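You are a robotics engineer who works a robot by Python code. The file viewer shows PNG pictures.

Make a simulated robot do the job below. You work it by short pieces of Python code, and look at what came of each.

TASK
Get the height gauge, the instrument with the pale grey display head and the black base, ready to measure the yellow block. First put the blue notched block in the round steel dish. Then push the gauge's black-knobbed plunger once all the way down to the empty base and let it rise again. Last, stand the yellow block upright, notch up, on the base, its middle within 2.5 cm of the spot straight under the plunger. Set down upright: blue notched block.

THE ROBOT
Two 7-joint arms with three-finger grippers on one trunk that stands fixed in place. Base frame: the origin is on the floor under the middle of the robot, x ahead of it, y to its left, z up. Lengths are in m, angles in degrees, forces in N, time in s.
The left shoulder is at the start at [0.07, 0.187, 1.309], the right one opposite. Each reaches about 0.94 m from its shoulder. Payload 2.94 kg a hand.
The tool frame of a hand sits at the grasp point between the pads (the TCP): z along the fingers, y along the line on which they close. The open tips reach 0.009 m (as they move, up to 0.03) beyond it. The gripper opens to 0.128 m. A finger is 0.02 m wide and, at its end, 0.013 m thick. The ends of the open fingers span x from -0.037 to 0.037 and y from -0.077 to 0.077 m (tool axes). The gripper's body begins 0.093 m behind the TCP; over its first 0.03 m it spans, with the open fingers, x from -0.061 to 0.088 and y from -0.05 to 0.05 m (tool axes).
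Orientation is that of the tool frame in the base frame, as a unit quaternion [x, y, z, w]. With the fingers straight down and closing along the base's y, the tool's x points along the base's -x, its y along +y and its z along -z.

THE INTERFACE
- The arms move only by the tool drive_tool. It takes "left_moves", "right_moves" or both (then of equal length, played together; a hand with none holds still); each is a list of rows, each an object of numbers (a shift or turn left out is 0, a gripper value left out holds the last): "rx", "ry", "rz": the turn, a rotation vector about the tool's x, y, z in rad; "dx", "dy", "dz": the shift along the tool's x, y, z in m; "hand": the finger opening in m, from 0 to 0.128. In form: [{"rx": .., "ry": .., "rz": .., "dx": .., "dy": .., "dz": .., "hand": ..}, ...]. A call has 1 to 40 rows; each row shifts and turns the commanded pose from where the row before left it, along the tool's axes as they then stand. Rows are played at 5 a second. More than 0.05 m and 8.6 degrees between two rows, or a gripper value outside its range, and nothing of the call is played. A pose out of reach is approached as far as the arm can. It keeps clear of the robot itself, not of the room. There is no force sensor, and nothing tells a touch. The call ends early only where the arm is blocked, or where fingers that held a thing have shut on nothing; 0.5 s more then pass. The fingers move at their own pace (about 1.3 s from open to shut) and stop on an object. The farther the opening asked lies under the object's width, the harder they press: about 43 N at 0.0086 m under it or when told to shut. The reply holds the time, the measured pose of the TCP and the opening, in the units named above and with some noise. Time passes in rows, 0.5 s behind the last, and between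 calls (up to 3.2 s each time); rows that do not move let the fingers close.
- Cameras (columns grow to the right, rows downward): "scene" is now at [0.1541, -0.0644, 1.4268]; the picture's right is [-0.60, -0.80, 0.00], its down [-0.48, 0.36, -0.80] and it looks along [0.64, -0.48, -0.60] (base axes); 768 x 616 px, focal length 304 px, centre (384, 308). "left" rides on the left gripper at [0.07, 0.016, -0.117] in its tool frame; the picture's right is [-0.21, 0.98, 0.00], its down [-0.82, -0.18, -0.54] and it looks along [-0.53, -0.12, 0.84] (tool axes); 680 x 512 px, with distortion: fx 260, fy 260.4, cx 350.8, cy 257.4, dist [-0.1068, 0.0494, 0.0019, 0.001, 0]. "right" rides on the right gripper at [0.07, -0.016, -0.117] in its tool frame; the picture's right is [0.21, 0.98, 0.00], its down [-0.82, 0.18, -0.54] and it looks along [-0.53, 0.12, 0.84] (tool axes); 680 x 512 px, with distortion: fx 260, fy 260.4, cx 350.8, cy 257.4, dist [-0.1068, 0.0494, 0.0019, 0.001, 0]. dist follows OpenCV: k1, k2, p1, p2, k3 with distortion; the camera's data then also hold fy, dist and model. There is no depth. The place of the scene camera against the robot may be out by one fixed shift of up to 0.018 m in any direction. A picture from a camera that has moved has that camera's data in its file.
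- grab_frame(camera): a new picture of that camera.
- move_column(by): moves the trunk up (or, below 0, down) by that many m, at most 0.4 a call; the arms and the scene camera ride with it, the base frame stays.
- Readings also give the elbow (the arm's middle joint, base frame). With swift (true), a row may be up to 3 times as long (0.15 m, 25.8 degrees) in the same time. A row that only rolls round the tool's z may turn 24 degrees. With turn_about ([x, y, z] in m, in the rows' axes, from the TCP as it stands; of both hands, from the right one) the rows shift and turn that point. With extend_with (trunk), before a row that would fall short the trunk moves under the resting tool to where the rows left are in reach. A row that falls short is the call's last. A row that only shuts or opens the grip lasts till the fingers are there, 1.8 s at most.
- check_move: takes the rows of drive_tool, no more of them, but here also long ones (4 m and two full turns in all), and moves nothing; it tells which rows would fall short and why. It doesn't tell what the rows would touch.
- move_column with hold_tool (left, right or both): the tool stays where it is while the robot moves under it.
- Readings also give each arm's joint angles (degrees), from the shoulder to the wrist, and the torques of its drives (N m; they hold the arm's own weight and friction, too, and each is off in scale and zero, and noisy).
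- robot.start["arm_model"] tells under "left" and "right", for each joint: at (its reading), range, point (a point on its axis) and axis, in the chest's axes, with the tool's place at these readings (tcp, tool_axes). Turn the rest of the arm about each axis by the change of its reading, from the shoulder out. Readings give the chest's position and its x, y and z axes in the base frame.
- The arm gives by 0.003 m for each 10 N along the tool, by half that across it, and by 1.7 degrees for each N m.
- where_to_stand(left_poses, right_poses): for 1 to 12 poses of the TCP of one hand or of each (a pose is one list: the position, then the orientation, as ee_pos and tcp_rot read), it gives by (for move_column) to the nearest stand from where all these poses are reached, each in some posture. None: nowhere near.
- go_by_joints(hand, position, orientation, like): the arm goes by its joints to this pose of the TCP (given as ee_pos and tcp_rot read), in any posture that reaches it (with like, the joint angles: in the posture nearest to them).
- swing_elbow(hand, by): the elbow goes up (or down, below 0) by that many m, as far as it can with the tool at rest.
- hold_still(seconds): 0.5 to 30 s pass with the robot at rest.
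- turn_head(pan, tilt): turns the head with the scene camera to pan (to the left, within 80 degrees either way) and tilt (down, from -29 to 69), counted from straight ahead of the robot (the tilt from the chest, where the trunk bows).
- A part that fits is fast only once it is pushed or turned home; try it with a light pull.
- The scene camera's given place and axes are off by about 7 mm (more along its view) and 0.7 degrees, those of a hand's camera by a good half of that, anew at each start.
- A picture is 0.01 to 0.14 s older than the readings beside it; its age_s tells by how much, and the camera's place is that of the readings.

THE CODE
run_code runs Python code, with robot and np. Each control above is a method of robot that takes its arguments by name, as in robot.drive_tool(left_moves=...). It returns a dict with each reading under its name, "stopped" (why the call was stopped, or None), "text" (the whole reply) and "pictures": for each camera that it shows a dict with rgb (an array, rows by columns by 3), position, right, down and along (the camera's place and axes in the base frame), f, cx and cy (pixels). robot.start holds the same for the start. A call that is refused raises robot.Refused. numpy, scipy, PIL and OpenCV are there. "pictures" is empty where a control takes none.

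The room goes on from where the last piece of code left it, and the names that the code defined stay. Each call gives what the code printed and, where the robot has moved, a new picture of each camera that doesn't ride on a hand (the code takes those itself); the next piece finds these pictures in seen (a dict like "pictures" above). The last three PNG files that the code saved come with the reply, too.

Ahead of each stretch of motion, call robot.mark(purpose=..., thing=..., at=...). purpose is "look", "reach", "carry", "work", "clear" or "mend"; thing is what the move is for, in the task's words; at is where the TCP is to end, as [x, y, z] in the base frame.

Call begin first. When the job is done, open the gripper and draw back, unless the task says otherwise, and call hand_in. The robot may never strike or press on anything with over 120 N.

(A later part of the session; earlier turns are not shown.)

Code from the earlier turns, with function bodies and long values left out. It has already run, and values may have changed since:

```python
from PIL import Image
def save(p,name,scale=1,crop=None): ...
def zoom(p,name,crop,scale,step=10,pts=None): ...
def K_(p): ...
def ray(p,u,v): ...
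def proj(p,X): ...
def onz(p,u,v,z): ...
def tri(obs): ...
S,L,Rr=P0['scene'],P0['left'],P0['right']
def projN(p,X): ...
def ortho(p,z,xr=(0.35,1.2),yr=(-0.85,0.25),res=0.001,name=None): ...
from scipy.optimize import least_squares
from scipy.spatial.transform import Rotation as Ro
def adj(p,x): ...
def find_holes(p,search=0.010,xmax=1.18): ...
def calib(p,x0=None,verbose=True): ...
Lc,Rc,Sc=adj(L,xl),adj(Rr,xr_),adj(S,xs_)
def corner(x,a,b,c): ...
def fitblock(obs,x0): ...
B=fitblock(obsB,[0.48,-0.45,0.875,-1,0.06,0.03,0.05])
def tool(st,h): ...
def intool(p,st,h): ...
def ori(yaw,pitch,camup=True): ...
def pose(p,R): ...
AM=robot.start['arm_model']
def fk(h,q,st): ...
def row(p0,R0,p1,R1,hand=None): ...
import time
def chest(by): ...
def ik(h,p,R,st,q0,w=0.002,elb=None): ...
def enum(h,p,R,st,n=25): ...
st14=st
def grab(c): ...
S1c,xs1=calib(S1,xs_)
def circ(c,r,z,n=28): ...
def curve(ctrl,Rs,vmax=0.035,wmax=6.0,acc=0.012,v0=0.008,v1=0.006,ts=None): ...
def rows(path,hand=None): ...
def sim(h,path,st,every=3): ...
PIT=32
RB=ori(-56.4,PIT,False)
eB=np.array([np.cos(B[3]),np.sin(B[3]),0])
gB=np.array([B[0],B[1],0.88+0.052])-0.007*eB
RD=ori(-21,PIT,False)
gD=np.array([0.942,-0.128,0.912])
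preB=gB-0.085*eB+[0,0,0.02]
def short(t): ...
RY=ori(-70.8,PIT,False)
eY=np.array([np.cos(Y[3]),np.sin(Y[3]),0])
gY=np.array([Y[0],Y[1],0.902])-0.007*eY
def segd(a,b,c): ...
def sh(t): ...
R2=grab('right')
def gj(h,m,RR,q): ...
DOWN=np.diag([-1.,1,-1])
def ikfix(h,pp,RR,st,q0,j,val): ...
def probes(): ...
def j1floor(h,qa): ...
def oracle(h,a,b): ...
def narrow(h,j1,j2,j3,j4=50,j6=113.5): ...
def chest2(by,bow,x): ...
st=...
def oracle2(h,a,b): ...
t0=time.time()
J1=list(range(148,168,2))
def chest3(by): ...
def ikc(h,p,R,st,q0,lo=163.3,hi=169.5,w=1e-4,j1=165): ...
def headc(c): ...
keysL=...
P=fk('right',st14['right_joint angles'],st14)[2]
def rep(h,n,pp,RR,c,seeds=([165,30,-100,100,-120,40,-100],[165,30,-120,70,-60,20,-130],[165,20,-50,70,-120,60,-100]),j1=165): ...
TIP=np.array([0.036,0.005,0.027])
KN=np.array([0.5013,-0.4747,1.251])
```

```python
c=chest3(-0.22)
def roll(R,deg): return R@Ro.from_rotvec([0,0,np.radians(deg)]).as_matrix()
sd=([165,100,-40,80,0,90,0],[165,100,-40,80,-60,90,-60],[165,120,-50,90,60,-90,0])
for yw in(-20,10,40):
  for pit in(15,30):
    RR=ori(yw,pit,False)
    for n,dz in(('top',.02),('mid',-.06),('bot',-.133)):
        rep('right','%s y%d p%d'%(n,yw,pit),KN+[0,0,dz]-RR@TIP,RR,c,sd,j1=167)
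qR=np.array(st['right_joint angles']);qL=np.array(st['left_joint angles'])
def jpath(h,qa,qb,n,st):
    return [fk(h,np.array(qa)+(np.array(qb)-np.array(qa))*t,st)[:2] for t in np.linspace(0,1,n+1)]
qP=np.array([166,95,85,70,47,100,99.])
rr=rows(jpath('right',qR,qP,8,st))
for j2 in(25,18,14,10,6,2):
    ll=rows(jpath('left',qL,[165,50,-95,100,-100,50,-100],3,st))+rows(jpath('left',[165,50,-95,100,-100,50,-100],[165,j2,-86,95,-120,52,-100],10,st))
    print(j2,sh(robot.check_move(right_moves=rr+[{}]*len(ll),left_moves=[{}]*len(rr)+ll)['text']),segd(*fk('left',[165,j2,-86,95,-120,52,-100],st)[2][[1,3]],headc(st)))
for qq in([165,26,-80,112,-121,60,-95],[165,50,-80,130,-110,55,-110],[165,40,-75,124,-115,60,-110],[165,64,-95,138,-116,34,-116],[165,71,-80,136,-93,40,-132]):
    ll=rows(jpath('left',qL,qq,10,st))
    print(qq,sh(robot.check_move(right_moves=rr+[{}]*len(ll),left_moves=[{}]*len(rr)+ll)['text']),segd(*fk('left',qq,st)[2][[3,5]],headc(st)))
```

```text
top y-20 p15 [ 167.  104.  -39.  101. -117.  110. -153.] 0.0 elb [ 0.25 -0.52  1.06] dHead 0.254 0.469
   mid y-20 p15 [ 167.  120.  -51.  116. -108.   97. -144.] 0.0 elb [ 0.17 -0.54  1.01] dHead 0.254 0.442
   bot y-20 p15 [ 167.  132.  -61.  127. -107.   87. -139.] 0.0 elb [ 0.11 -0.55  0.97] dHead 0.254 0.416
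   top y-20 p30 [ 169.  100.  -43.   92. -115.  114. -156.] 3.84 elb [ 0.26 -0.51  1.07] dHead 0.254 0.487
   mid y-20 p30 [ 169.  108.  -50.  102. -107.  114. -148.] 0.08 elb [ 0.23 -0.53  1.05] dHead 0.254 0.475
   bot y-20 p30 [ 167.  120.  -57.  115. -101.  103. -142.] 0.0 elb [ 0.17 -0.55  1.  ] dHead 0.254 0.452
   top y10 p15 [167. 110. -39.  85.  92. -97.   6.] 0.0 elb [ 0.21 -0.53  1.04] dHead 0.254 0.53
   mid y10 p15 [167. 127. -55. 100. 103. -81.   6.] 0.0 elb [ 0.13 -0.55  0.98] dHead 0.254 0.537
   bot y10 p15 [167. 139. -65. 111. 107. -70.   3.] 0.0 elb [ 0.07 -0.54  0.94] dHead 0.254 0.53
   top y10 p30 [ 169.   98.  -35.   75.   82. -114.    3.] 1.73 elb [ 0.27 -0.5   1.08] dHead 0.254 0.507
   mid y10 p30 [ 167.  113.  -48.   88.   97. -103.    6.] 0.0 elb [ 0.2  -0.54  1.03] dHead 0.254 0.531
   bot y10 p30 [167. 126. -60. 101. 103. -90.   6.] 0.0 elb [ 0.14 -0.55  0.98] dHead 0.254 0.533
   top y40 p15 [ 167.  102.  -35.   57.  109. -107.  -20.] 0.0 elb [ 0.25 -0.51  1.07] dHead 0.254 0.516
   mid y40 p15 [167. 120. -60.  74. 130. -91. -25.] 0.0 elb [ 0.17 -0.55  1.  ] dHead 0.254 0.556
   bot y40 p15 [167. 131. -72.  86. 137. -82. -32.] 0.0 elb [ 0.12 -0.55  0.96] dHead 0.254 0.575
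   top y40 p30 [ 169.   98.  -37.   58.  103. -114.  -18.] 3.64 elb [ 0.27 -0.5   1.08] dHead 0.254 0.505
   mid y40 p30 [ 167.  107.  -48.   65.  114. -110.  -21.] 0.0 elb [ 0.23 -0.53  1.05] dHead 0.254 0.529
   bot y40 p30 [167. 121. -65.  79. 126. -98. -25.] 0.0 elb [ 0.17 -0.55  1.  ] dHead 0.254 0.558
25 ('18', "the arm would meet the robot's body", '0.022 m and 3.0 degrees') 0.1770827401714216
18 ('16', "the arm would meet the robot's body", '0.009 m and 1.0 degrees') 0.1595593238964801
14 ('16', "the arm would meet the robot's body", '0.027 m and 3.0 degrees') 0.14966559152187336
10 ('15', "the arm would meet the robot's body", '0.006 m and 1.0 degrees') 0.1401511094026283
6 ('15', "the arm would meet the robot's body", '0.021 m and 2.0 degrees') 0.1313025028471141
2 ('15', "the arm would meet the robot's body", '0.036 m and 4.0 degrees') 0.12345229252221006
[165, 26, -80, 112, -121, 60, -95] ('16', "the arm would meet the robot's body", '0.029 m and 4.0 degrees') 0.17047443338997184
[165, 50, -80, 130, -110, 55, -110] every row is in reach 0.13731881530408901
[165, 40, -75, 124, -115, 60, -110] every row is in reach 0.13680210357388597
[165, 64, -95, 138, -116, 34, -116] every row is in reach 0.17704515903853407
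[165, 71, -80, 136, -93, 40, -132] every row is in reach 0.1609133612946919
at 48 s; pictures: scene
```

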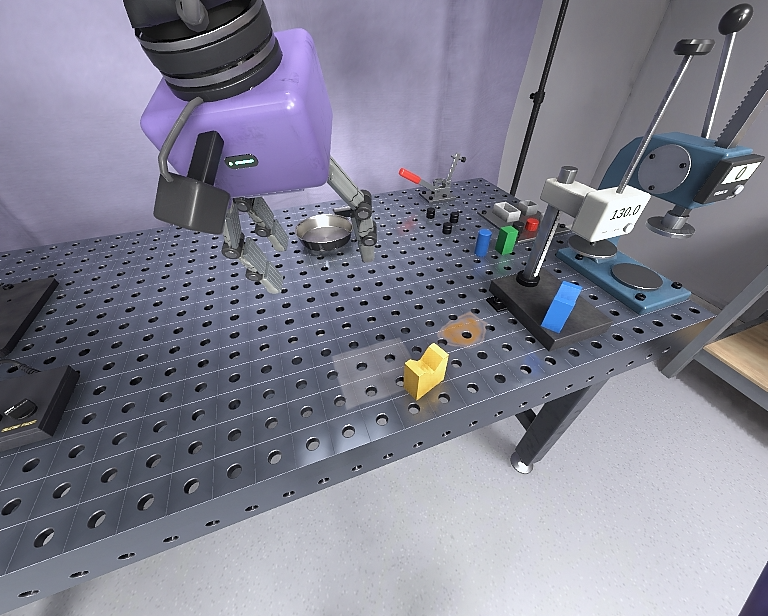

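```python
S4=grab('scene');hf=np.stack([S4['along'],-S4['right'],-S4['down']],1)
T0=np.array(st['chest position'])+np.array(st['chest axes']).T@[-0.037,0,0.177]
print('cam in head',hf.T@(S4['position']+[0,0,-.016]-T0))
def valid_tip(X,d):
    z=-d
    for h in('right','left'):
        for ref in(hf[:,2],hf[:,0],hf[:,1]):
            if abs(ref@z)>0.8: continue
            x=ref-z*(ref@z);x/=np.linalg.norm(x)
            RR=np.stack([x,np.cross(z,x),z],1);pp,R0=tool(st,h)
            t=robot.check_move(**{h+'_moves':[row(pp,R0,X-0.028*z,RR,0.0)]})['text']
            if t.startswith('every') or 'another posture' in t:return True
            break
    return False
t0=time.time()
for n,dv,off in[('front',[1,0,0],[0,0,.03]),('top',[0,0,1],[.02,0,0]),('left',[0,1,0],[.02,0,.03]),('right',[0,-1,0],[.02,0,.03]),('fl',[1,1,0],[0,0,.03]),('fr',[1,-1,0],[0,0,.03]),('ft',[1,0,1],[0,0,0]),('rt',[0,-1,1],[.02,0,0]),('frt',[1,-1,1],[0,0,0])]:
    d=hf@np.array(dv,float);d/=np.linalg.norm(d);o=T0+hf@off
    lo,hi=0.02,0.22
    if not valid_tip(o+hi*d,d): 
        hi=0.16
        if not valid_tip(o+hi*d,d): print(n,'unreach');continue
    for i in range(5):
        m=(lo+hi)/2
        if valid_tip(o+m*d,d):hi=m
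        else:lo=m
    print(n,round(lo,3),round(hi,3),round(time.time()-t0))
```

```text
cam in head [ 0.1174 -0.0014  0.0217]
front 0.07 0.076 4
top unreach
left 0.157 0.164 13
right 0.164 0.17 19
fl 0.107 0.114 23
fr 0.195 0.201 27
ft 0.082 0.089 30
rt 0.133 0.139 34
frt 0.114 0.12 38
at 50 s; pictures: scene
```

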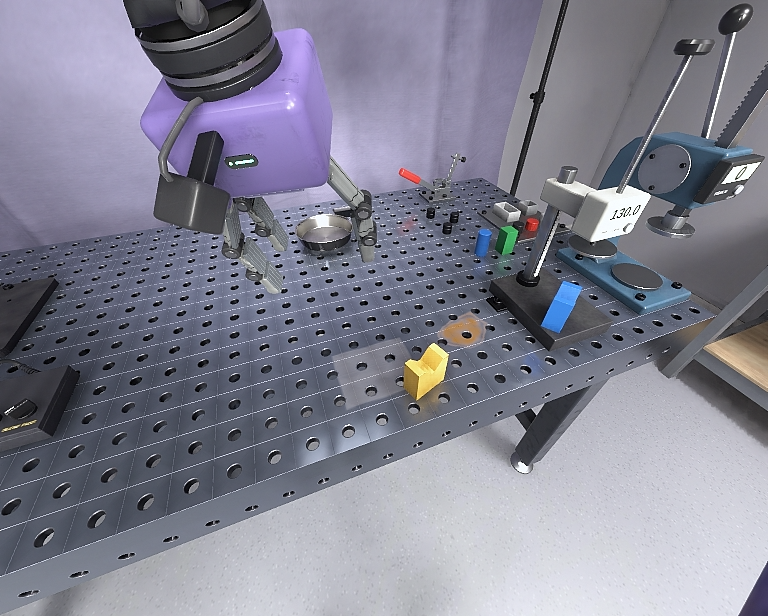

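```python
def vt(h,X,z,x):
    pp,R0=tool(st,h)
    for s in(1,-1):
        RR=np.stack([s*x,np.cross(z,s*x),z],1)
        t=robot.check_move(**{h+'_moves':[row(pp,R0,X-0.028*z,RR,0.0)]})['text']
        if t.startswith('every') or 'another posture' in t:return True
        break
    return False
t0=time.time()
# fingers from the front, tip 3 cm inside the front face, line of fingers upright: scan sideways; then level: scan up
ys=np.arange(-0.20,0.21,0.02)
print([(round(y,2),int(vt('right',T0+hf@[0.03,y,0.02],-hf[:,0],hf[:,2]))) for y in ys if abs(y)>0.09],round(time.time()-t0))
print([(round(z,2),int(vt('right',T0+hf@[0.02,-0.07,z],-hf[:,0],hf[:,1]))) for z in np.arange(-0.08,0.13,0.02)],round(time.time()-t0))
print([(round(x,2),int(vt('right',T0+hf@[x,-0.07,0.02],-hf[:,0],hf[:,1]))) for x in np.arange(0.03,0.10,0.01)],round(time.time()-t0))
sdR=([165,15,130,120,60,50,100],[165,15,130,120,130,40,60])
for by in(0,-0.06,-0.12,-0.2,-0.28):
    c=chest3(by);print(by)
    for pit in(42,50):
        g=np.array([B[0],B[1],0.932])-0.015*eB
        rep('right','gB p%d'%pit,g,ori(-56.4,pit,False),c,sdR)
        rep('right','pre',g-0.03*eB+[0,0,.055],ori(-56.4,pit+5,False),c,sdR)
        if by<-0.15:rep('right','dish',gD-[.01,0,0],ori(-10,pit,False),c,sdR)
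```

```text
[(np.float64(-0.2), 0), (np.float64(-0.18), 0), (np.float64(-0.16), 0), (np.float64(-0.14), 0), (np.float64(-0.12), 0), (np.float64(-0.1), 0), (np.float64(0.1), 0), (np.float64(0.12), 0), (np.float64(0.14), 0), (np.float64(0.16), 0), (np.float64(0.18), 1), (np.float64(0.2), 1)] 8
[(np.float64(-0.08), 0), (np.float64(-0.06), 0), (np.float64(-0.04), 0), (np.float64(-0.02), 0), (np.float64(0.0), 0), (np.float64(0.02), 0), (np.float64(0.04), 0), (np.float64(0.06), 0), (np.float64(0.08), 0), (np.float64(0.1), 1), (np.float64(0.12), 1)] 17
[(np.float64(0.03), 0), (np.float64(0.04), 0), (np.float64(0.05), 0), (np.float64(0.06), 0), (np.float64(0.07), 0), (np.float64(0.08), 1), (np.float64(0.09), 1), (np.float64(0.1), 1)] 24
0
   gB p42 [163.  13. 146. 141. 163.  30.  69.] 3.88 elb [ 0.39 -0.08  1.39] dHead 0.181 0.261
   pre [169.   7. 146. 143. 154.  24.  80.] 0.66 elb [ 0.35 -0.04  1.4 ] dHead 0.151 0.223
   gB p50 [163.  16. 146. 138. 154.  27.  75.] 1.8 elb [ 0.39 -0.1   1.39] dHead 0.188 0.271
   pre [165.   3. 137. 141. 120.  31. 112.] 0.0 elb [ 0.36 -0.02  1.38] dHead 0.154 0.225
-0.06
   gB p42 [169.   8. 142. 143. 163.  29.  72.] 0.63 elb [ 0.38 -0.04  1.32] dHead 0.153 0.224
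   pre [169.  -7. 126. 143. 110.  34. 122.] 1.35 elb [0.35 0.03 1.3 ] dHead 0.12 0.185
   gB p50 [165.   3. 132. 141. 128.  34. 104.] 0.0 elb [ 0.39 -0.02  1.29] dHead 0.155 0.226
   pre [165.  -7. 118. 142.  98.  46. 129.] 0.0 elb [0.36 0.03 1.28] dHead 0.134 0.2
-0.12
   gB p42 [169.  -5. 123. 143. 121.  35. 112.] 1.32 elb [0.38 0.02 1.22] dHead 0.124 0.19
   pre [169. -13. 107. 143.  93.  47. 131.] 0.67 elb [0.35 0.06 1.21] dHead 0.108 0.168
   gB p50 [165.  -5. 114. 142. 106.  46. 122.] 0.0 elb [0.39 0.02 1.2 ] dHead 0.138 0.204
   pre [165. -10. 100. 140.  85.  58. 135.] 0.0 elb [0.37 0.04 1.2 ] dHead 0.126 0.189
-0.2
   gB p42 [169. -11.  99. 143.  98.  49. 125.] 0.17 elb [0.38 0.05 1.11] dHead 0.11 0.168
   pre [165. -13.  81. 138.  80.  66. 135.] 0.0 elb [0.38 0.06 1.1 ] dHead 0.118 0.169
   dish [165.   1. 134.  63.  72.  36. 163.] 0.0 elb [ 0.43 -0.01  1.1 ] dHead 0.154 0.224
   gB p50 [165.  -8.  92. 138.  88.  60. 131.] 0.0 elb [0.4  0.03 1.1 ] dHead 0.13 0.191
   pre [165.  -8.  80. 133.  74.  73. 138.] 0.0 elb [0.4  0.04 1.11] dHead 0.125 0.184
   dish [163.   5. 133.  54.  63.  46. 171.] 0.24 elb [ 0.45 -0.03  1.1 ] dHead 0.168 0.241
-0.28
   gB p42 [165.  -9.  74. 136.  85.  67. 131.] 0.0 elb [0.42 0.04 1.01] dHead 0.124 0.177
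   pre [165.  -6.  62. 129.  73.  81. 136.] 0.0 elb [0.42 0.03 1.02] dHead 0.125 0.179
   dish [165.  -2. 109.  60.  86.  54. 164.] 0.0 elb [0.44 0.   1.  ] dHead 0.145 0.213
   gB p50 [165.  -4.  73. 131.  78.  75. 134.] 0.0 elb [0.43 0.02 1.02] dHead 0.132 0.193
   pre [165.  -1.  62. 123.  69.  89. 137.] 0.0 elb [0.43 0.   1.03] dHead 0.135 0.198
   dish [163.   3. 105.  48.  82.  65. 171.] 0.14 elb [ 0.46 -0.03  1.  ] dHead 0.162 0.234
at 53 s; pictures: scene
```

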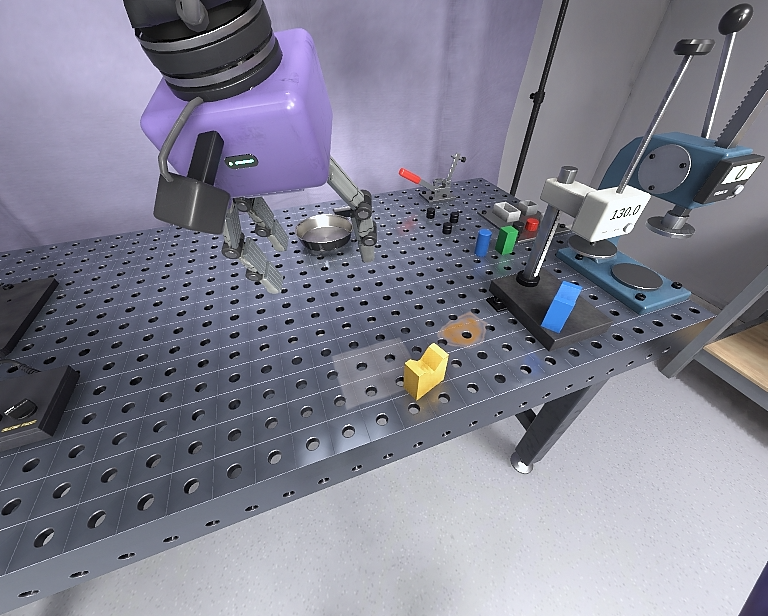

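```python
def headframe(c,pan,tilt):
    T=np.array(c['chest position'])+np.array(c['chest axes']).T@[-0.037,0,0.177]
    return T,Ro.from_euler('ZY',[pan,tilt],degrees=True).as_matrix()
BOX=np.array([[-0.06,-0.155,-0.03],[0.068,0.155,0.072]])
def dbox(a,b,T,Rh):
    X=(a[None]+np.linspace(0,1,40)[:,None]*(b-a)-T)@Rh
    return np.linalg.norm(np.maximum(0,np.maximum(BOX[0]-X,X-BOX[1])),axis=1).min()
def dhead(h,q,c,pan,tilt):
    a,b,P=fk(h,q,c);T,Rh=headframe(c,pan,tilt)
    return np.array([dbox(P[1],P[3],T,Rh),dbox(P[3],P[5],T,Rh),dbox(P[5],a,T,Rh)])
print('left threshold',dhead('left',[163,33,-90,97,-110,50,-100],st,-19.8,42.4))
print('right valid',dhead('right',st14['right_joint angles'],st14,-36.7,37.1),dhead('right',st['right_joint angles'],st,-19.8,42.4))
print('fore valid',dhead('left',[165,40,-75,124,-115,60,-110],st,-19.8,42.4),dhead('left',[165,50,-80,130,-110,55,-110],st,-19.8,42.4))
sL=np.array([165,30,-100,100,-120,40,-100.])
for by in(-0.1,-0.15,-0.2,-0.24):
    c=chest3(by)
    for pit in(30,38):
        RR=ori(-56.4,pit,False)
        qs=[ikc('left',pp,RR,c,sL,j1=163.5)[0] for pp in(gB,gB-0.06*eB+[0,0,.02])]
        res=sorted([(min((dhead('left',q,c,pan,tilt)-[0.06,0.05,0.06]).min() for q in qs),pan,tilt) for pan in range(-80,81,10) for tilt in(-29,-10,10,30,50,69)],reverse=True)
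        print(by,pit,[(round(a,3),b,d) for a,b,d in res[:4]],[np.round(dhead('left',q,c,*res[0][1:]),3) for q in qs])
sdO=([165,100,-120,135,-60,90,-60],[165,100,-120,135,60,90,60],[165,100,-120,135,60,-90,60],[165,100,-120,135,-60,-90,-60])
for by in(-0.06,-0.12,-0.18,-0.24):
    c=chest3(by);print(by)
    rep('right','gB',gB,ori(-56.4,38,False),c,sdO);rep('right','pre',gB-0.035*eB+[0,0,.045],ori(-56.4,42,False),c,sdO)
    rep('right','dish',gD,ori(0,38,False),c,sdO);rep('right','gY',gY,ori(-71,34,False),c,sdO)
```

```text
left threshold [0.0356 0.1367 0.2185]
right valid [0.0697 0.1642 0.277 ] [0.0633 0.2079 0.3885]
fore valid [0.0483 0.0654 0.0654] [0.0684 0.0666 0.0666]
-0.1 30 [(np.float64(0.034), 30, -29), (np.float64(0.029), 20, -29), (np.float64(0.026), 40, -29), (np.float64(0.021), 10, -29)] [array([0.094, 0.098, 0.221]), array([0.1  , 0.092, 0.163])]
-0.1 38 [(np.float64(0.033), 30, -29), (np.float64(0.028), 20, -29), (np.float64(0.022), 40, -29), (np.float64(0.02), 10, -29)] [array([0.093, 0.096, 0.224]), array([0.099, 0.086, 0.163])]
-0.15 30 [(np.float64(0.03), 20, -29), (np.float64(0.021), 10, -29), (np.float64(0.019), 30, -29), (np.float64(0.012), 20, -10)] [array([0.09 , 0.106, 0.191]), array([0.092, 0.084, 0.129])]
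-0.15 38 [(np.float64(0.029), 20, -29), (np.float64(0.02), 10, -29), (np.float64(0.015), 30, -29), (np.float64(0.011), 20, -10)] [array([0.089, 0.103, 0.195]), array([0.091, 0.079, 0.132])]
-0.2 30 [(np.float64(0.018), 10, -29), (np.float64(0.009), 0, -29), (np.float64(0.003), 20, -29), (np.float64(0.001), 10, -10)] [array([0.082, 0.104, 0.157]), array([0.08 , 0.068, 0.094])]
-0.2 38 [(np.float64(0.02), 10, -29), (np.float64(0.01), 20, -10), (np.float64(0.008), 0, -29), (np.float64(0.008), 20, -29)] [array([0.081, 0.107, 0.166]), array([0.08 , 0.074, 0.104])]
-0.24 30 [(np.float64(0.008), 0, -29), (np.float64(0.003), 10, -29), (np.float64(-0.0), 10, -10), (np.float64(-0.006), -10, -29)] [array([0.068, 0.111, 0.14 ]), array([0.068, 0.07 , 0.079])]
-0.24 38 [(np.float64(0.019), 10, -29), (np.float64(0.008), 20, -10), (np.float64(0.007), 0, -29), (np.float64(0.007), 20, -29)] [array([0.08 , 0.099, 0.158]), array([0.079, 0.07 , 0.102])]
-0.06
   gB [ 169.  114. -146.  143. -140.   99.  -63.] 0.71 elb [ 0.18 -0.54  1.17] dHead 0.253 0.41
   pre [ 169.  112. -132.  143. -123.  105.  -67.] 2.38 elb [ 0.19 -0.54  1.18] dHead 0.253 0.374
   dish [ 163.   48. -146.   87. -107.   28.  -91.] 12.72 elb [ 0.41 -0.26  1.32] dHead 0.237 0.362
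   gY [ 165.   32. -136.  131.  -82.   85.   -1.] 0.0 elb [ 0.41 -0.16  1.33] dHead 0.206 0.266
-0.12
   gB [ 169.  119. -125.  143. -130.  107.  -74.] 1.66 elb [ 0.18 -0.55  1.09] dHead 0.253 0.376
   pre [ 169.  116. -111.  143. -114.  113.  -74.] 2.09 elb [ 0.19 -0.54  1.11] dHead 0.253 0.339
   dish [ 163.   47. -146.   77. -100.   25. -100.] 4.99 elb [ 0.44 -0.25  1.24] dHead 0.236 0.358
   gY [ 165.   47. -121.  135.  -80.  104.   -3.] 0.0 elb [ 0.43 -0.24  1.25] dHead 0.231 0.254
-0.18
   gB [ 169.  120. -107.  143. -121.  114.  -81.] 1.2 elb [ 0.18 -0.55  1.03] dHead 0.254 0.344
   pre [ 163.  120.  -89.  143. -109.  114.  -83.] 2.63 elb [ 0.17 -0.55  1.04] dHead 0.255 0.325
   dish [ 165.   47. -142.   67.  -85.   27. -119.] 0.0 elb [ 0.46 -0.25  1.16] dHead 0.234 0.354
   gY [ 169.   54. -112.  136.  -76.  114.   -7.] 0.81 elb [ 0.43 -0.28  1.19] dHead 0.236 0.217
-0.24
   gB [ 163.  123.  -85.  142. -115.  114.  -89.] 1.96 elb [ 0.17 -0.55  0.97] dHead 0.255 0.332
   pre [164. -13.  73. 138.  81.  68. 133.] 0.0 elb [0.39 0.06 1.04] dHead 0.119 0.163
   dish [ 165.   55. -122.   66.  -93.   43. -127.] 0.0 elb [ 0.46 -0.29  1.09] dHead 0.242 0.376
   gY [ 169.   57. -106.  136.  -75.  114.   -7.] 8.4 elb [ 0.44 -0.3   1.11] dHead 0.241 0.201
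at 53 s; pictures: none, as the robot has not moved
```

```python
pR,RR0=tool(st,'right')
for park,RP in [([0.15,-0.76,1.21],ori(-8,42,False)),([0.2,-0.82,1.21],ori(-5,42,False)),([0.12,-0.72,1.21],ori(-10,48,False))]:
    park=np.array(park)
    rep('right','now',park,RP,st,([166,80,120,80,90,90,120],))
    rep('right','low',park-[0,0,.205],RP,chest3(-.205),([166,80,120,80,90,90,120],),j1=168)
    pr=curve([pR,park],[RR0,RP])
    print(len(pr),robot.check_move(right_moves=rows(pr))['text'])
c=chest3(-.205);p,R=tool(st,'left')
q=rep('left','held',p,R,c,j1=168);print(dhead('left',q,c,15,-10))
for n,pp,RR in[('gB',gB,RB),('pre',gB-0.07*eB+[0,0,.02],RB),('dish',gD,ori(-15,PIT,False)),('gY',gY,RY),('Yup',gY+[0,0,.07]-0.02*eY,RY),('place',[0.497,-0.462,0.932],RY)]+[('push%d'%pit,KN+[0,0,dz]-ori(-72,pit,False)@TIP,ori(-72,pit,False)) for pit in(8,14) for dz in(.015,-.133)]:
    q=rep('left',n,pp,RR,c,j1=169 if 'push' in n else 164);print('      ',dhead('left',q,c,15,-10),dhead('left',q,c,25,-25))
```

```text
now [169.  84.  60.  78.  98. 114.  60.] 2.0 elb [ 0.22 -0.48  1.36] dHead 0.252 0.488
   low [169.  86.  60.  84. 107. 114.  58.] 8.15 elb [ 0.29 -0.49  1.1 ] dHead 0.254 0.495
16 right hand would fall short: row 13, 14, 15 (row 13: joint 1, 6 at its end (1 is at the shoulder); short by 0.009 m and 1.0 degrees; another posture of the arm reaches the last pose; with extend_with the robot looks for a place from which the rows are in reach)
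   now [169.  93.  58.  55. 109. 114.  74.] 0.33 elb [ 0.19 -0.51  1.32] dHead 0.252 0.513
   low [169.  94.  59.  63. 119. 114.  72.] 5.86 elb [ 0.25 -0.51  1.08] dHead 0.254 0.517
16 every row is in reach
   now [169.  80.  56.  86.  90. 114.  54.] 1.69 elb [ 0.23 -0.47  1.37] dHead 0.252 0.476
   low [169.  83.  57.  92.  97. 114.  51.] 7.98 elb [ 0.3  -0.48  1.12] dHead 0.254 0.485
16 right hand would fall short: row 14, 15 (row 14: joint 1, 6 at its end (1 is at the shoulder); short by 0.022 m and 2.0 degrees; another posture of the arm reaches the last pose; with extend_with the robot looks for a place from which the rows are in reach)
   held [ 168.   56.  -65.  100.  -66.  100. -111.] 0.0 elb [0.42 0.3  1.17] dHead 0.238 0.279
[0.0755 0.2115 0.1952]
   gB [ 164.   17.  -88.   96. -122.   51.  -99.] 0.0 elb [0.44 0.05 1.12] dHead 0.164 0.213
       [0.0648 0.0905 0.1534] [0.0886 0.0748 0.1634]
   pre [ 164.   24.  -83.  110. -123.   59.  -95.] 0.0 elb [0.45 0.1  1.13] dHead 0.18 0.186
       [0.0648 0.0501 0.0838] [0.091  0.0376 0.0924]
   dish [ 163.   23. -139.   50.  -74.   24. -125.] 0.0 elb [0.47 0.1  1.11] dHead 0.193 0.277
       [0.0777 0.2197 0.4464] [0.1038 0.217  0.4239]
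   gY [ 164.   62. -100.  139. -130.   31. -105.] 0.0 elb [0.43 0.33 1.13] dHead 0.249 0.201
       [0.0947 0.1316 0.1316] [0.1129 0.1312 0.1312]
   Yup [ 164.   69.  -88.  137. -103.   35. -126.] 0.0 elb [0.41 0.37 1.13] dHead 0.253 0.176
       [0.1021 0.1194 0.1194] [0.1169 0.1106 0.1098]
   place [ 164.   18.  -93.   88. -109.   31. -121.] 0.0 elb [0.45 0.06 1.12] dHead 0.168 0.232
       [0.0663 0.1315 0.1891] [0.0906 0.1105 0.1963]
   push8 [ 169.   18.  -57.   65. -101.   43. -149.] 0.0 elb [0.42 0.06 1.17] dHead 0.149 0.217
       [0.0422 0.1533 0.2229] [0.0662 0.1459 0.2184]
   push8 [ 169.   26.  -81.   88. -125.   27. -109.] 0.0 elb [0.44 0.1  1.17] dHead 0.174 0.224
       [0.0504 0.1314 0.1596] [0.0773 0.1179 0.1607]
   push14 [ 169.   12.  -48.   56. -100.   54. -158.] 0.0 elb [0.41 0.03 1.16] dHead 0.133 0.2
       [0.0379 0.1442 0.2471] [0.0591 0.139  0.2421]
   push14 [ 169.   24.  -78.   82. -107.   32. -127.] 0.0 elb [0.43 0.09 1.16] dHead 0.168 0.225
       [0.049  0.1358 0.1706] [0.0754 0.1252 0.173 ]
at 55 s; pictures: scene
```

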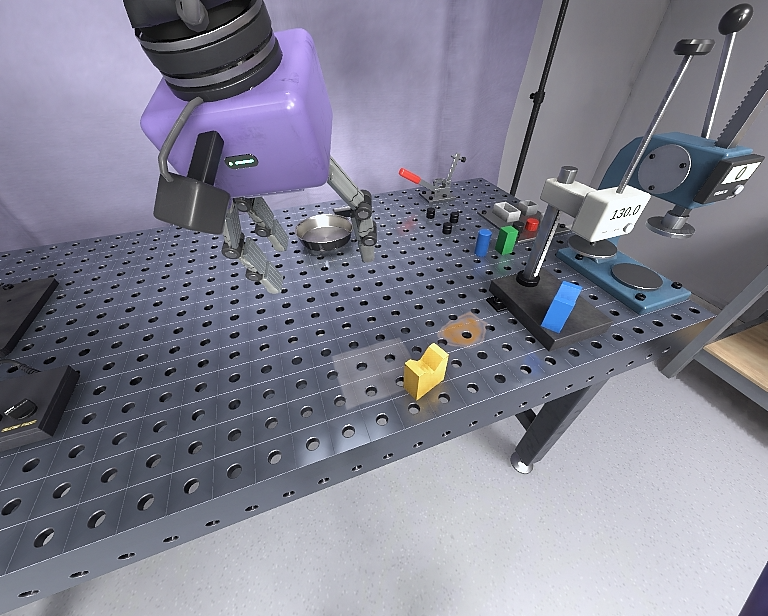

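```python
park=np.array([0.17,-0.85,1.14]);RP=ori(-14,38,False)
q1=rep('right','now',park,RP,st,([166,80,90,70,90,90,80],))
q2=rep('right','low',park-[0,0,.205],RP,chest3(-.205),([166,80,90,70,90,90,80],),j1=169)
pr=curve([pR,park],[RR0,RP],vmax=0.04)
cc=robot.check_move(right_moves=rows(pr))['text'];print(len(pr),cc)
if cc.startswith('every') and q2[5]<112:
    robot.mark(purpose='clear',thing='right arm, to make room for reaching the blue notched block',at=[float(v) for v in park])
    st=robot.drive_tool(right_moves=rows(pr));print(st['text'])
    R5=grab('right');Image.fromarray(R5['rgb'][::-1,::-1]).resize((1020,768)).save('r.png')
```

```text
now [165.  98.  68.  59. 111. 106.  71.] 0.0 elb [ 0.17 -0.52  1.3 ] dHead 0.253 0.528
   low [169. 105.  60.  57. 127. 114.  75.] 1.11 elb [ 0.2  -0.54  1.04] dHead 0.254 0.543
17 every row is in reach
at 57 s; pictures: scene
```

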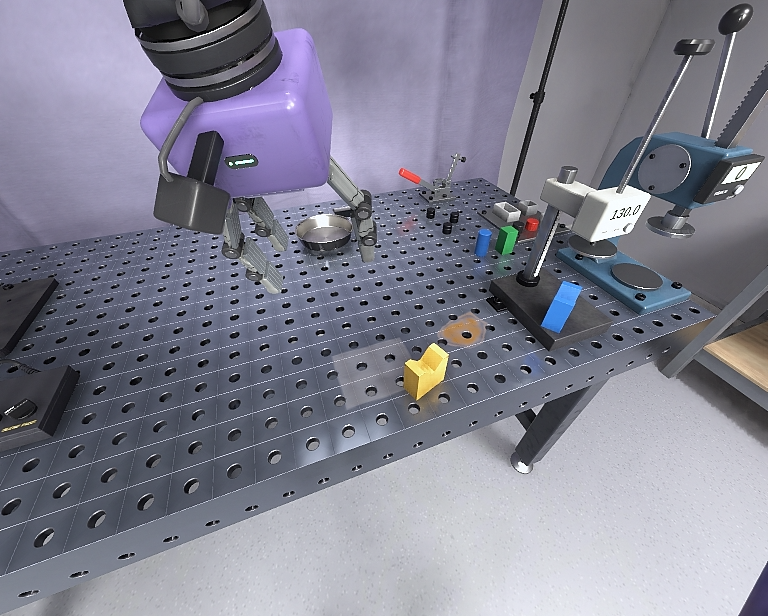

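```python
park=np.array([0.20,-0.86,1.12]);RP=ori(-18,37,False)
q1=rep('right','now',park,RP,st,([166,80,90,70,90,90,80],))
q2=rep('right','low',park-[0,0,.205],RP,chest3(-.205),([166,80,90,70,90,90,80],),j1=169)
pr=curve([pR,[0.27,-0.62,1.29],park],[RR0,RP],vmax=0.04)
cc=robot.check_move(right_moves=rows(pr))['text'];print(len(pr),cc)
if cc.startswith('every') and q2[5]<113:
    robot.mark(purpose='clear',thing='right arm, to make room for reaching the blue notched block',at=[float(v) for v in park])
    st=robot.drive_tool(right_moves=rows(pr));print(st['text'])
    R5=grab('right');Image.fromarray(R5['rgb'][::-1,::-1]).resize((1020,768)).save('r.png')
```

```text
now [165.  94.  77.  64. 108.  97.  71.] 0.0 elb [ 0.19 -0.52  1.31] dHead 0.253 0.52
   low [169. 101.  68.  61. 122. 108.  75.] 0.0 elb [ 0.22 -0.53  1.05] dHead 0.254 0.535
17 every row is in reach
clock: 62.5
left_ee_pos: [0.4965, -0.0597, 1.1043]
left_tcp_rot: [0.165, 0.968, -0.089, 0.166]
left_grip_width: 0.0847
left_joint angles: [160.8, 59.1, -102.7, 120.4, -72.7, 59.7, -109.0]
left_joint torques: [21.03, 2.55, 8.9, -3.87, -0.44, -0.25, -0.1]
left_elbow: [0.3629, 0.318, 1.4018]
right_ee_pos: [0.1987, -0.8596, 1.1195]
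right_tcp_rot: [0.139, 0.884, -0.067, 0.442]
right_grip_width: 0.0
right_joint angles: [166.0, 94.4, 75.7, 63.7, 107.4, 97.7, 70.6]
right_joint torques: [-0.62, -28.35, -5.78, -6.71, 1.91, 0.52, -0.11]
right_elbow: [0.1933, -0.5159, 1.3069]
right joints allow a turn about the tool's z of: [100.0, -40.0]
trunk travel left (down, up): [-0.362, 0.185]
chest position: [0.0631, 0.0014, 1.1549]
chest axes: [[0.8542, 0.0, -0.52], [0.0, 1.0, 0.0], [0.52, 0.0, 0.8542]]
head pan, tilt: [-19.8, 42.4]
at 63 s; pictures: scene, r.png
```

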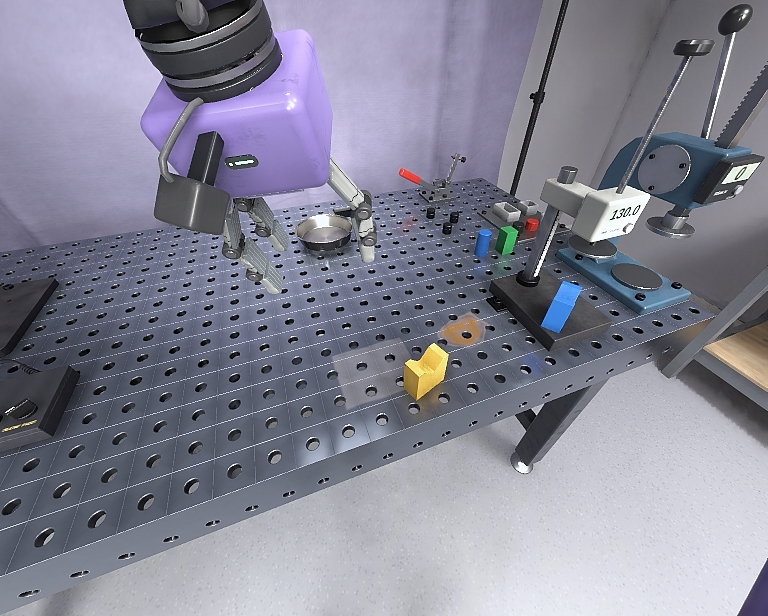

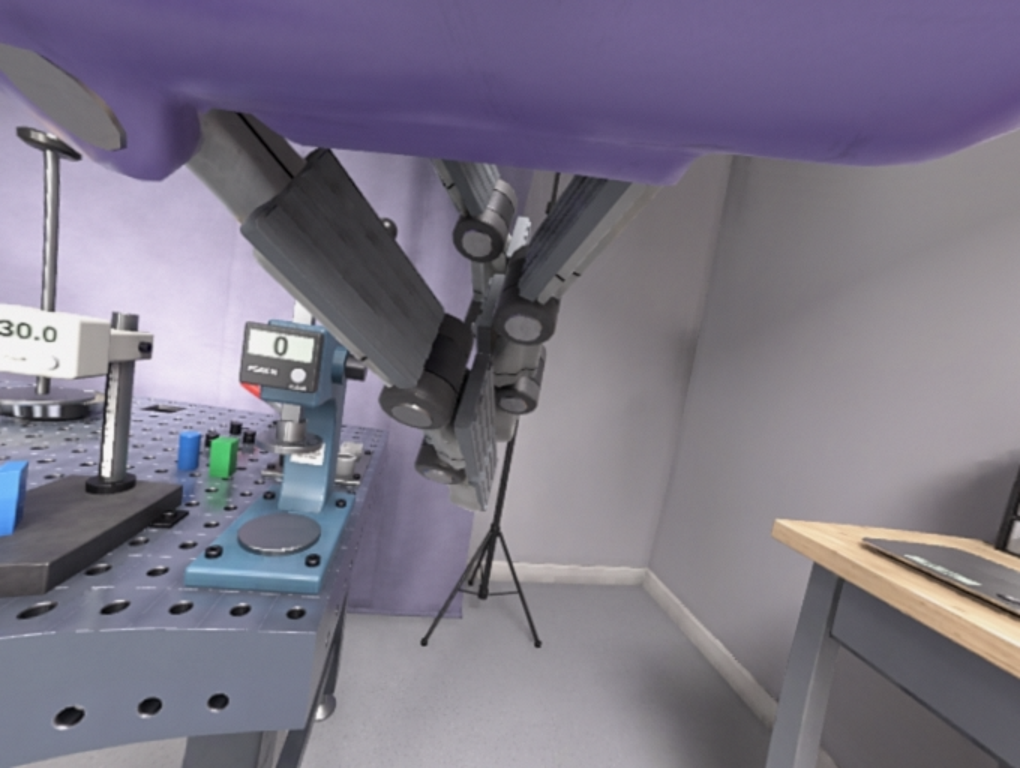

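```python
robot.mark(purpose='reach',thing='blue notched block',at=[float(v) for v in gB])
st=robot.turn_head(pan=14,tilt=-27);print(st['head pan, tilt'],st['stopped'])
qL=np.array(st['left_joint angles'])
for j2 in(18,10,2,-6):
    ll=rows(jpath('left',qL,[165,50,-95,100,-100,50,-100],3,st))+rows(jpath('left',[165,50,-95,100,-100,50,-100],[165,j2,-86,95,-120,52,-100],10,st))
    print(j2,sh(robot.check_move(left_moves=ll)['text']),dhead('left',[165,j2,-86,95,-120,52,-100],st,*st['head pan, tilt']))
for qq in([165,24,-83,110,-123,59,-95],[169,12,-48,56,-100,54,-158]):
    print(qq,sh(robot.check_move(left_moves=rows(jpath('left',qL,qq,10,st)))['text']),dhead('left',qq,st,*st['head pan, tilt']))
```

```text
[13.9, -26.9] None
18 every row is in reach [0.0685 0.0931 0.149 ]
10 every row is in reach [0.0656 0.0642 0.1655]
2 ('13', 'the arm would meet the other arm', '0.051 m and 4.0 degrees') [0.0619 0.0453 0.1774]
-6 ('11', 'the arm would meet the other arm', '0.016 m and 1.0 degrees') [0.057  0.0385 0.1881]
[165, 24, -83, 110, -123, 59, -95] every row is in reach [0.0696 0.0492 0.0826]
[169, 12, -48, 56, -100, 54, -158] every row is in reach [0.0437 0.151  0.2493]
at 64 s; pictures: scene
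```

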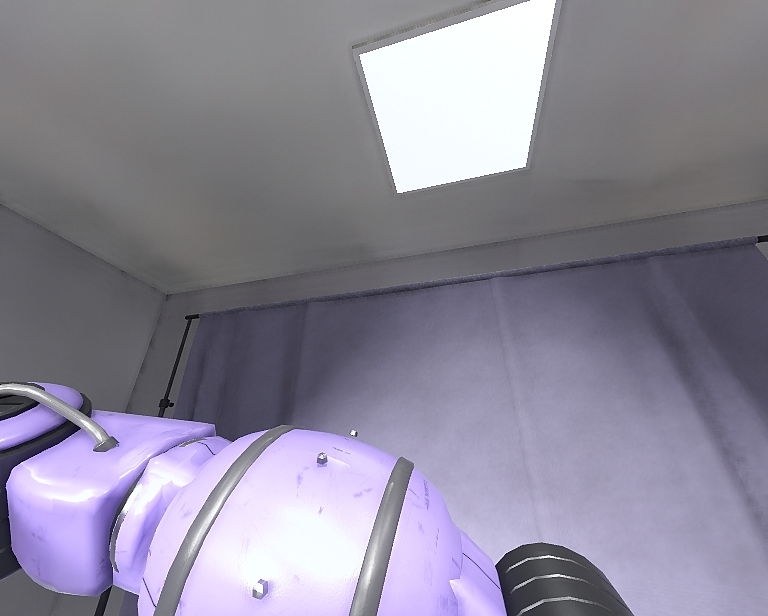

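```python
st=robot.move_column(by=-0.21,hold_tool='left');print(st['text'])
def flip(p,name,s=1.5): Image.fromarray(p['rgb'][::-1,::-1]).resize((int(680*s),int(512*s)),Image.BICUBIC).save(name)
L6=grab('left');flip(L6,'l.png');R6=grab('right');flip(R6,'r.png')
```

```text
clock: 70.3
left_ee_pos: [0.4955, -0.0599, 1.1039]
left_tcp_rot: [0.164, 0.968, -0.089, 0.167]
left_grip_width: 0.0847
left_joint angles: [169.6, 57.2, -68.5, 101.2, -62.9, 97.6, -110.8]
left_joint torques: [19.31, 3.19, 7.41, -3.97, -0.6, -0.41, -0.08]
left_elbow: [0.4201, 0.2997, 1.1868]
right_ee_pos: [0.1992, -0.8613, 0.9109]
right_tcp_rot: [0.141, 0.884, -0.071, 0.441]
right_grip_width: 0.0
right_joint angles: [163.6, 102.9, 70.4, 59.6, 122.8, 109.2, 74.2]
right_joint torques: [-4.78, -21.69, -7.8, -3.8, 1.9, 0.7, 0.02]
right_elbow: [0.2248, -0.5324, 1.0488]
trunk travel left (down, up): [-0.152, 0.395]
chest position: [0.1111, -0.0002, 0.9467]
chest axes: [[0.7384, 0.0, -0.6743], [0.0, 1.0, 0.0], [0.6743, 0.0, 0.7384]]
head pan, tilt: [13.9, -26.9]
at 71 s; pictures: scene, l.png, r.png
```

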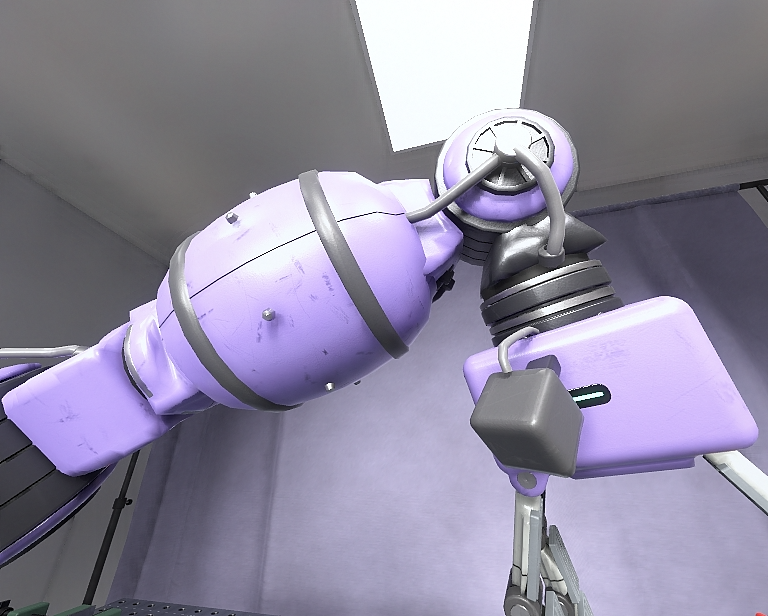

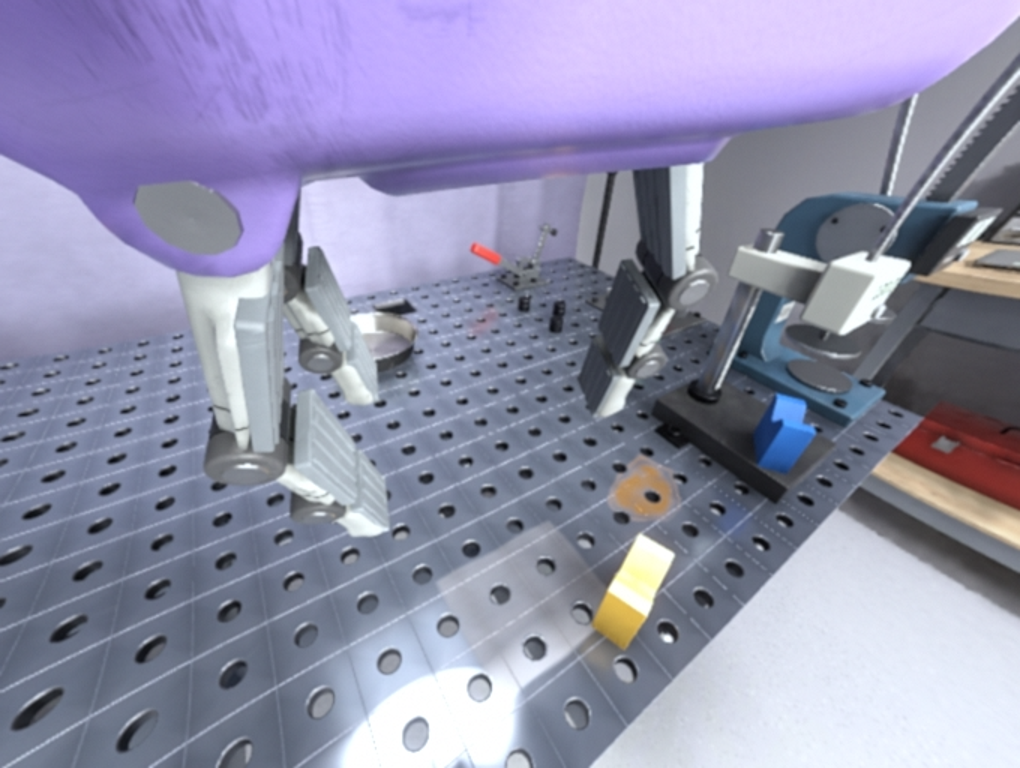

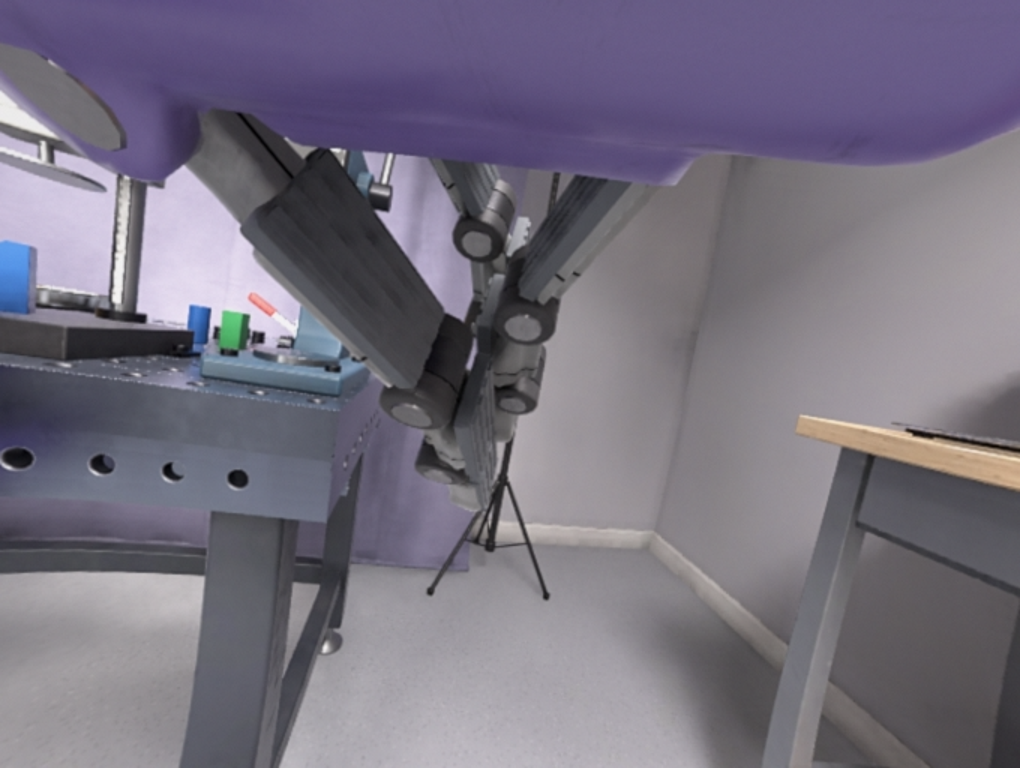

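```python
S6=grab('scene');S6t=intool(adj(S6,np.r_[xs1[:3],0,0,0]),st,'left')
for xx in(0.045,0.055):
  for u,v in[(463,355),(680,295),(762,445),(500,480)]:
    o,d=ray(S6t,u,v);print(xx,o+d*(xx-o[0])/d[0])
for u,v in[(470,420),(490,372),(555,370),(583,412),(575,475),(500,468),(525,480)]:
    o,d=ray(S6t,u,v);print('cam',o+d*(0.085-o[0])/d[0],o+d*(0.042-o[0])/d[0])
p,R=tool(st,'left')
preB=gB-0.075*eB+[0,0,0.02]
path=curve([p,[0.51,-0.14,1.02],[0.44,-0.30,0.975],preB],[R,RB,RB],ts=[0,0.9,1])
RD=ori(-15,PIT,False)
def chain(ps): return [row(np.array(ps[i][0]),ps[i][1],np.array(ps[i+1][0]),ps[i+1][1]) for i in range(len(ps)-1)]
RK=ori(-70,12,False)
ks=[(preB,RB),(gB,RB),(preB,RB),([0.55,-0.26,1.0],ori(-40,PIT,False)),([0.85,-0.15,0.99],RD),(gD+[0,0,.05],RD),(gD,RD),([0.85,-0.11,1.0],RD),([0.55,-0.3,1.28],RK),(KN+[0,0,.02]-RK@TIP,RK),(KN-[0,0,.135]-RK@TIP,RK),(KN+[0,0,.02]-RK@TIP,RK),([0.47,-0.3,1.2],RK),(gY+[0,0,.08],RY),(gY,RY),(gY+[0,0,.05],RY),([0.497,-0.462,0.945],RY),([0.497,-0.462,0.93],RY)]
print(len(path)-1,robot.check_move(left_moves=rows(path)+chain(ks))['text'])
for a,b in ks: rep('left',str(np.round(a,2)),a,b,st)
```

```text
0.045 [ 0.045   0.0336 -0.1491]
0.045 [ 0.045  -0.0491 -0.1467]
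0.045 [ 0.045  -0.0493 -0.0941]
0.045 [ 0.045  0.037 -0.092]
0.055 [ 0.055   0.0307 -0.1491]
0.055 [ 0.055  -0.0464 -0.1469]
0.055 [ 0.055  -0.0466 -0.0979]
0.055 [ 0.055   0.0339 -0.096 ]
cam [ 0.085   0.0274 -0.1277] [ 0.042   0.042  -0.1188]
cam [ 0.085   0.0152 -0.1413] [ 0.042   0.0249 -0.1379]
cam [ 0.085  -0.0035 -0.1369] [ 0.042  -0.0013 -0.1317]
cam [ 0.085  -0.0061 -0.1236] [ 0.042  -0.0049 -0.113 ]
cam [ 0.085   0.0025 -0.1069] [ 0.042   0.0072 -0.0897]
cam [ 0.085   0.0231 -0.1113] [ 0.042   0.036  -0.0959]
cam [ 0.085   0.0168 -0.1069] [ 0.042   0.0272 -0.0898]
13 left hand would fall short: row 18, 19, 27 (row 18: the arm would meet the robot's body; short by 0.073 m and 0.0 degrees; the last pose is in reach with the trunk moved by 0.05 m; with extend_with the robot looks for a place from which the rows are in reach)
   [ 0.44 -0.38  0.95] [ 165.   24.  -84.  112. -122.   58.  -92.] 0.0 elb [0.45 0.09 1.15] dHead 0.178 0.179
   [ 0.48 -0.44  0.93] [ 165.   16.  -89.   97. -122.   50.  -96.] 0.0 elb [0.45 0.05 1.14] dHead 0.16 0.208
   [ 0.44 -0.38  0.95] [ 165.   24.  -84.  112. -122.   58.  -92.] 0.0 elb [0.45 0.09 1.15] dHead 0.178 0.179
   [ 0.55 -0.26  1.  ] [ 165.   41.  -85.  115. -116.   65.  -95.] 0.0 elb [0.46 0.2  1.16] dHead 0.215 0.198
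   [ 0.85 -0.15  0.99] [ 165.   38. -110.   75. -106.   48. -108.] 0.0 elb [0.47 0.18 1.15] dHead 0.212 0.31
   [ 0.94 -0.13  0.96] [ 164.   26. -133.   51.  -75.   30. -129.] 0.0 elb [0.47 0.12 1.13] dHead 0.195 0.281
   [ 0.94 -0.13  0.91] [ 164.   23. -141.   55.  -76.   23. -120.] 0.0 elb [0.47 0.1  1.12] dHead 0.191 0.275
   [ 0.85 -0.11  1.  ] [ 165.   44. -109.   79. -107.   48. -110.] 0.0 elb [0.47 0.22 1.15] dHead 0.224 0.329
   [ 0.55 -0.3   1.28] [ 165.   43.  -64.   86.  -87.   42. -150.] 0.0 elb [0.45 0.22 1.17] dHead 0.219 0.283
   [ 0.49 -0.46  1.31] [ 166.   11.  -43.   60. -110.   57. -152.] 0.0 elb [0.42 0.02 1.15] dHead 0.139 0.207
   [ 0.49 -0.46  1.16] [ 165.   24.  -74.   86. -118.   36. -118.] 0.0 elb [0.45 0.09 1.15] dHead 0.175 0.225
   [ 0.49 -0.46  1.31] [ 166.   11.  -43.   60. -110.   57. -152.] 0.0 elb [0.42 0.02 1.15] dHead 0.139 0.207
   [ 0.47 -0.3   1.2 ] [ 165.   47.  -68.  109. -108.   41. -121.] 0.0 elb [0.45 0.24 1.17] dHead 0.227 0.215
   [ 0.46 -0.18  0.98] [ 165.   65.  -88.  135. -103.   35. -123.] 0.0 elb [0.42 0.35 1.15] dHead 0.25 0.173
   [ 0.46 -0.18  0.9 ] [ 165.   61. -102.  140. -133.   30.  -99.] 0.0 elb [0.44 0.33 1.15] dHead 0.247 0.196
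   [ 0.46 -0.18  0.95] [ 165.   64.  -93.  137. -113.   33. -115.] 0.0 elb [0.43 0.34 1.15] dHead 0.249 0.178
   [ 0.5  -0.46  0.94] [ 165.   18.  -93.   89. -107.   30. -119.] 0.0 elb [0.45 0.06 1.14] dHead 0.165 0.227
   [ 0.5  -0.46  0.93] [ 165.   18.  -95.   90. -111.   29. -116.] 0.0 elb [0.45 0.06 1.14] dHead 0.164 0.227
at 73 s; pictures: scene
```

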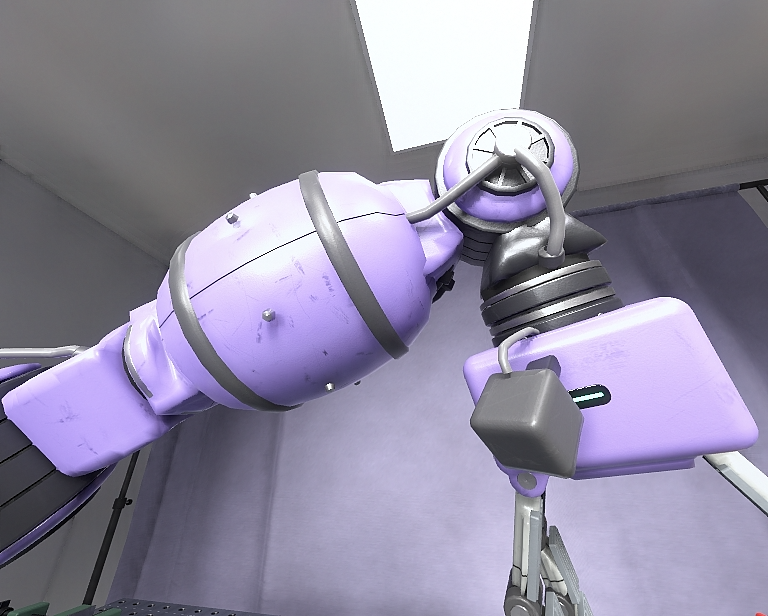

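```python
pre=chain([(p,R),([0.5,-0.17,1.02],ori(-45,42,False)),(preB,RB),([0.55,-0.26,1.0],ori(-40,PIT,False))])
for yw in(-25,-15,-5):
  for pit in(28,32):
    RD=ori(yw,pit,False)
    for vm in(0.03,0.015):
        pth=curve([[0.55,-0.26,1.0],[0.8,-0.17,1.0],gD+[0,0,.08],gD],[ori(-40,PIT,False),RD,RD],ts=[0,0.6,1],vmax=vm)
        s=sh(robot.check_move(left_moves=pre+rows(pth))['text'])
        print(yw,pit,vm,len(pth),s,np.round(pth[int(s[0])-3][0],3) if isinstance(s,tuple) else '')
for vm in(0.03,0.015,0.008):
    a=gY+[0,0,.1]
    pth=curve([a,gY],[RY,RY],vmax=vm)
    s=sh(robot.check_move(left_moves=chain([(p,R),(a,RY)])+rows(pth))['text']);print('Y',vm,len(pth),s)
```

```text
-25 28 0.03 18 ('17', "the arm would meet the robot's body", '0.028 m and 0.0 degrees') [ 0.911 -0.137  0.963]
-25 28 0.015 32 ('30', "the arm would meet the robot's body", '0.014 m and 0.0 degrees') [ 0.918 -0.135  0.958]
-25 32 0.03 18 ('16', "the arm would meet the robot's body", '0.01 m and 0.0 degrees') [ 0.886 -0.145  0.974]
-25 32 0.015 32 ('29', "the arm would meet the robot's body", '0.013 m and 0.0 degrees') [ 0.905 -0.139  0.966]
-15 28 0.03 18 ('17', "the arm would meet the robot's body", '0.008 m and 0.0 degrees') [ 0.911 -0.137  0.963]
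-15 28 0.015 32 ('31', "the arm would meet the robot's body", '0.007 m and 0.0 degrees') [ 0.928 -0.132  0.949]
-15 32 0.03 18 ('16', "the arm would meet the robot's body", '0.01 m and 0.0 degrees') [ 0.886 -0.145  0.974]
-15 32 0.015 32 ('30', "the arm would meet the robot's body", '0.008 m and 0.0 degrees') [ 0.918 -0.135  0.958]
-5 28 0.03 18 ('17', "the arm would meet the robot's body", '0.019 m and 0.0 degrees') [ 0.911 -0.137  0.963]
-5 28 0.015 32 ('30', "the arm would meet the robot's body", '0.007 m and 0.0 degrees') [ 0.918 -0.135  0.958]
-5 32 0.03 18 ('16', "the arm would meet the robot's body", '0.021 m and 0.0 degrees') [ 0.886 -0.145  0.974]
-5 32 0.015 32 ('30', "the arm would meet the robot's body", '0.014 m and 0.0 degrees') [ 0.918 -0.135  0.958]
Y 0.03 6 ('5', "the arm would meet the robot's body", '0.019 m and 0.0 degrees')
Y 0.015 9 ('8', "the arm would meet the robot's body", '0.007 m and 0.0 degrees')
Y 0.008 14 ('12', "the arm would meet the robot's body", '0.008 m and 0.0 degrees')
at 75 s; pictures: scene
```

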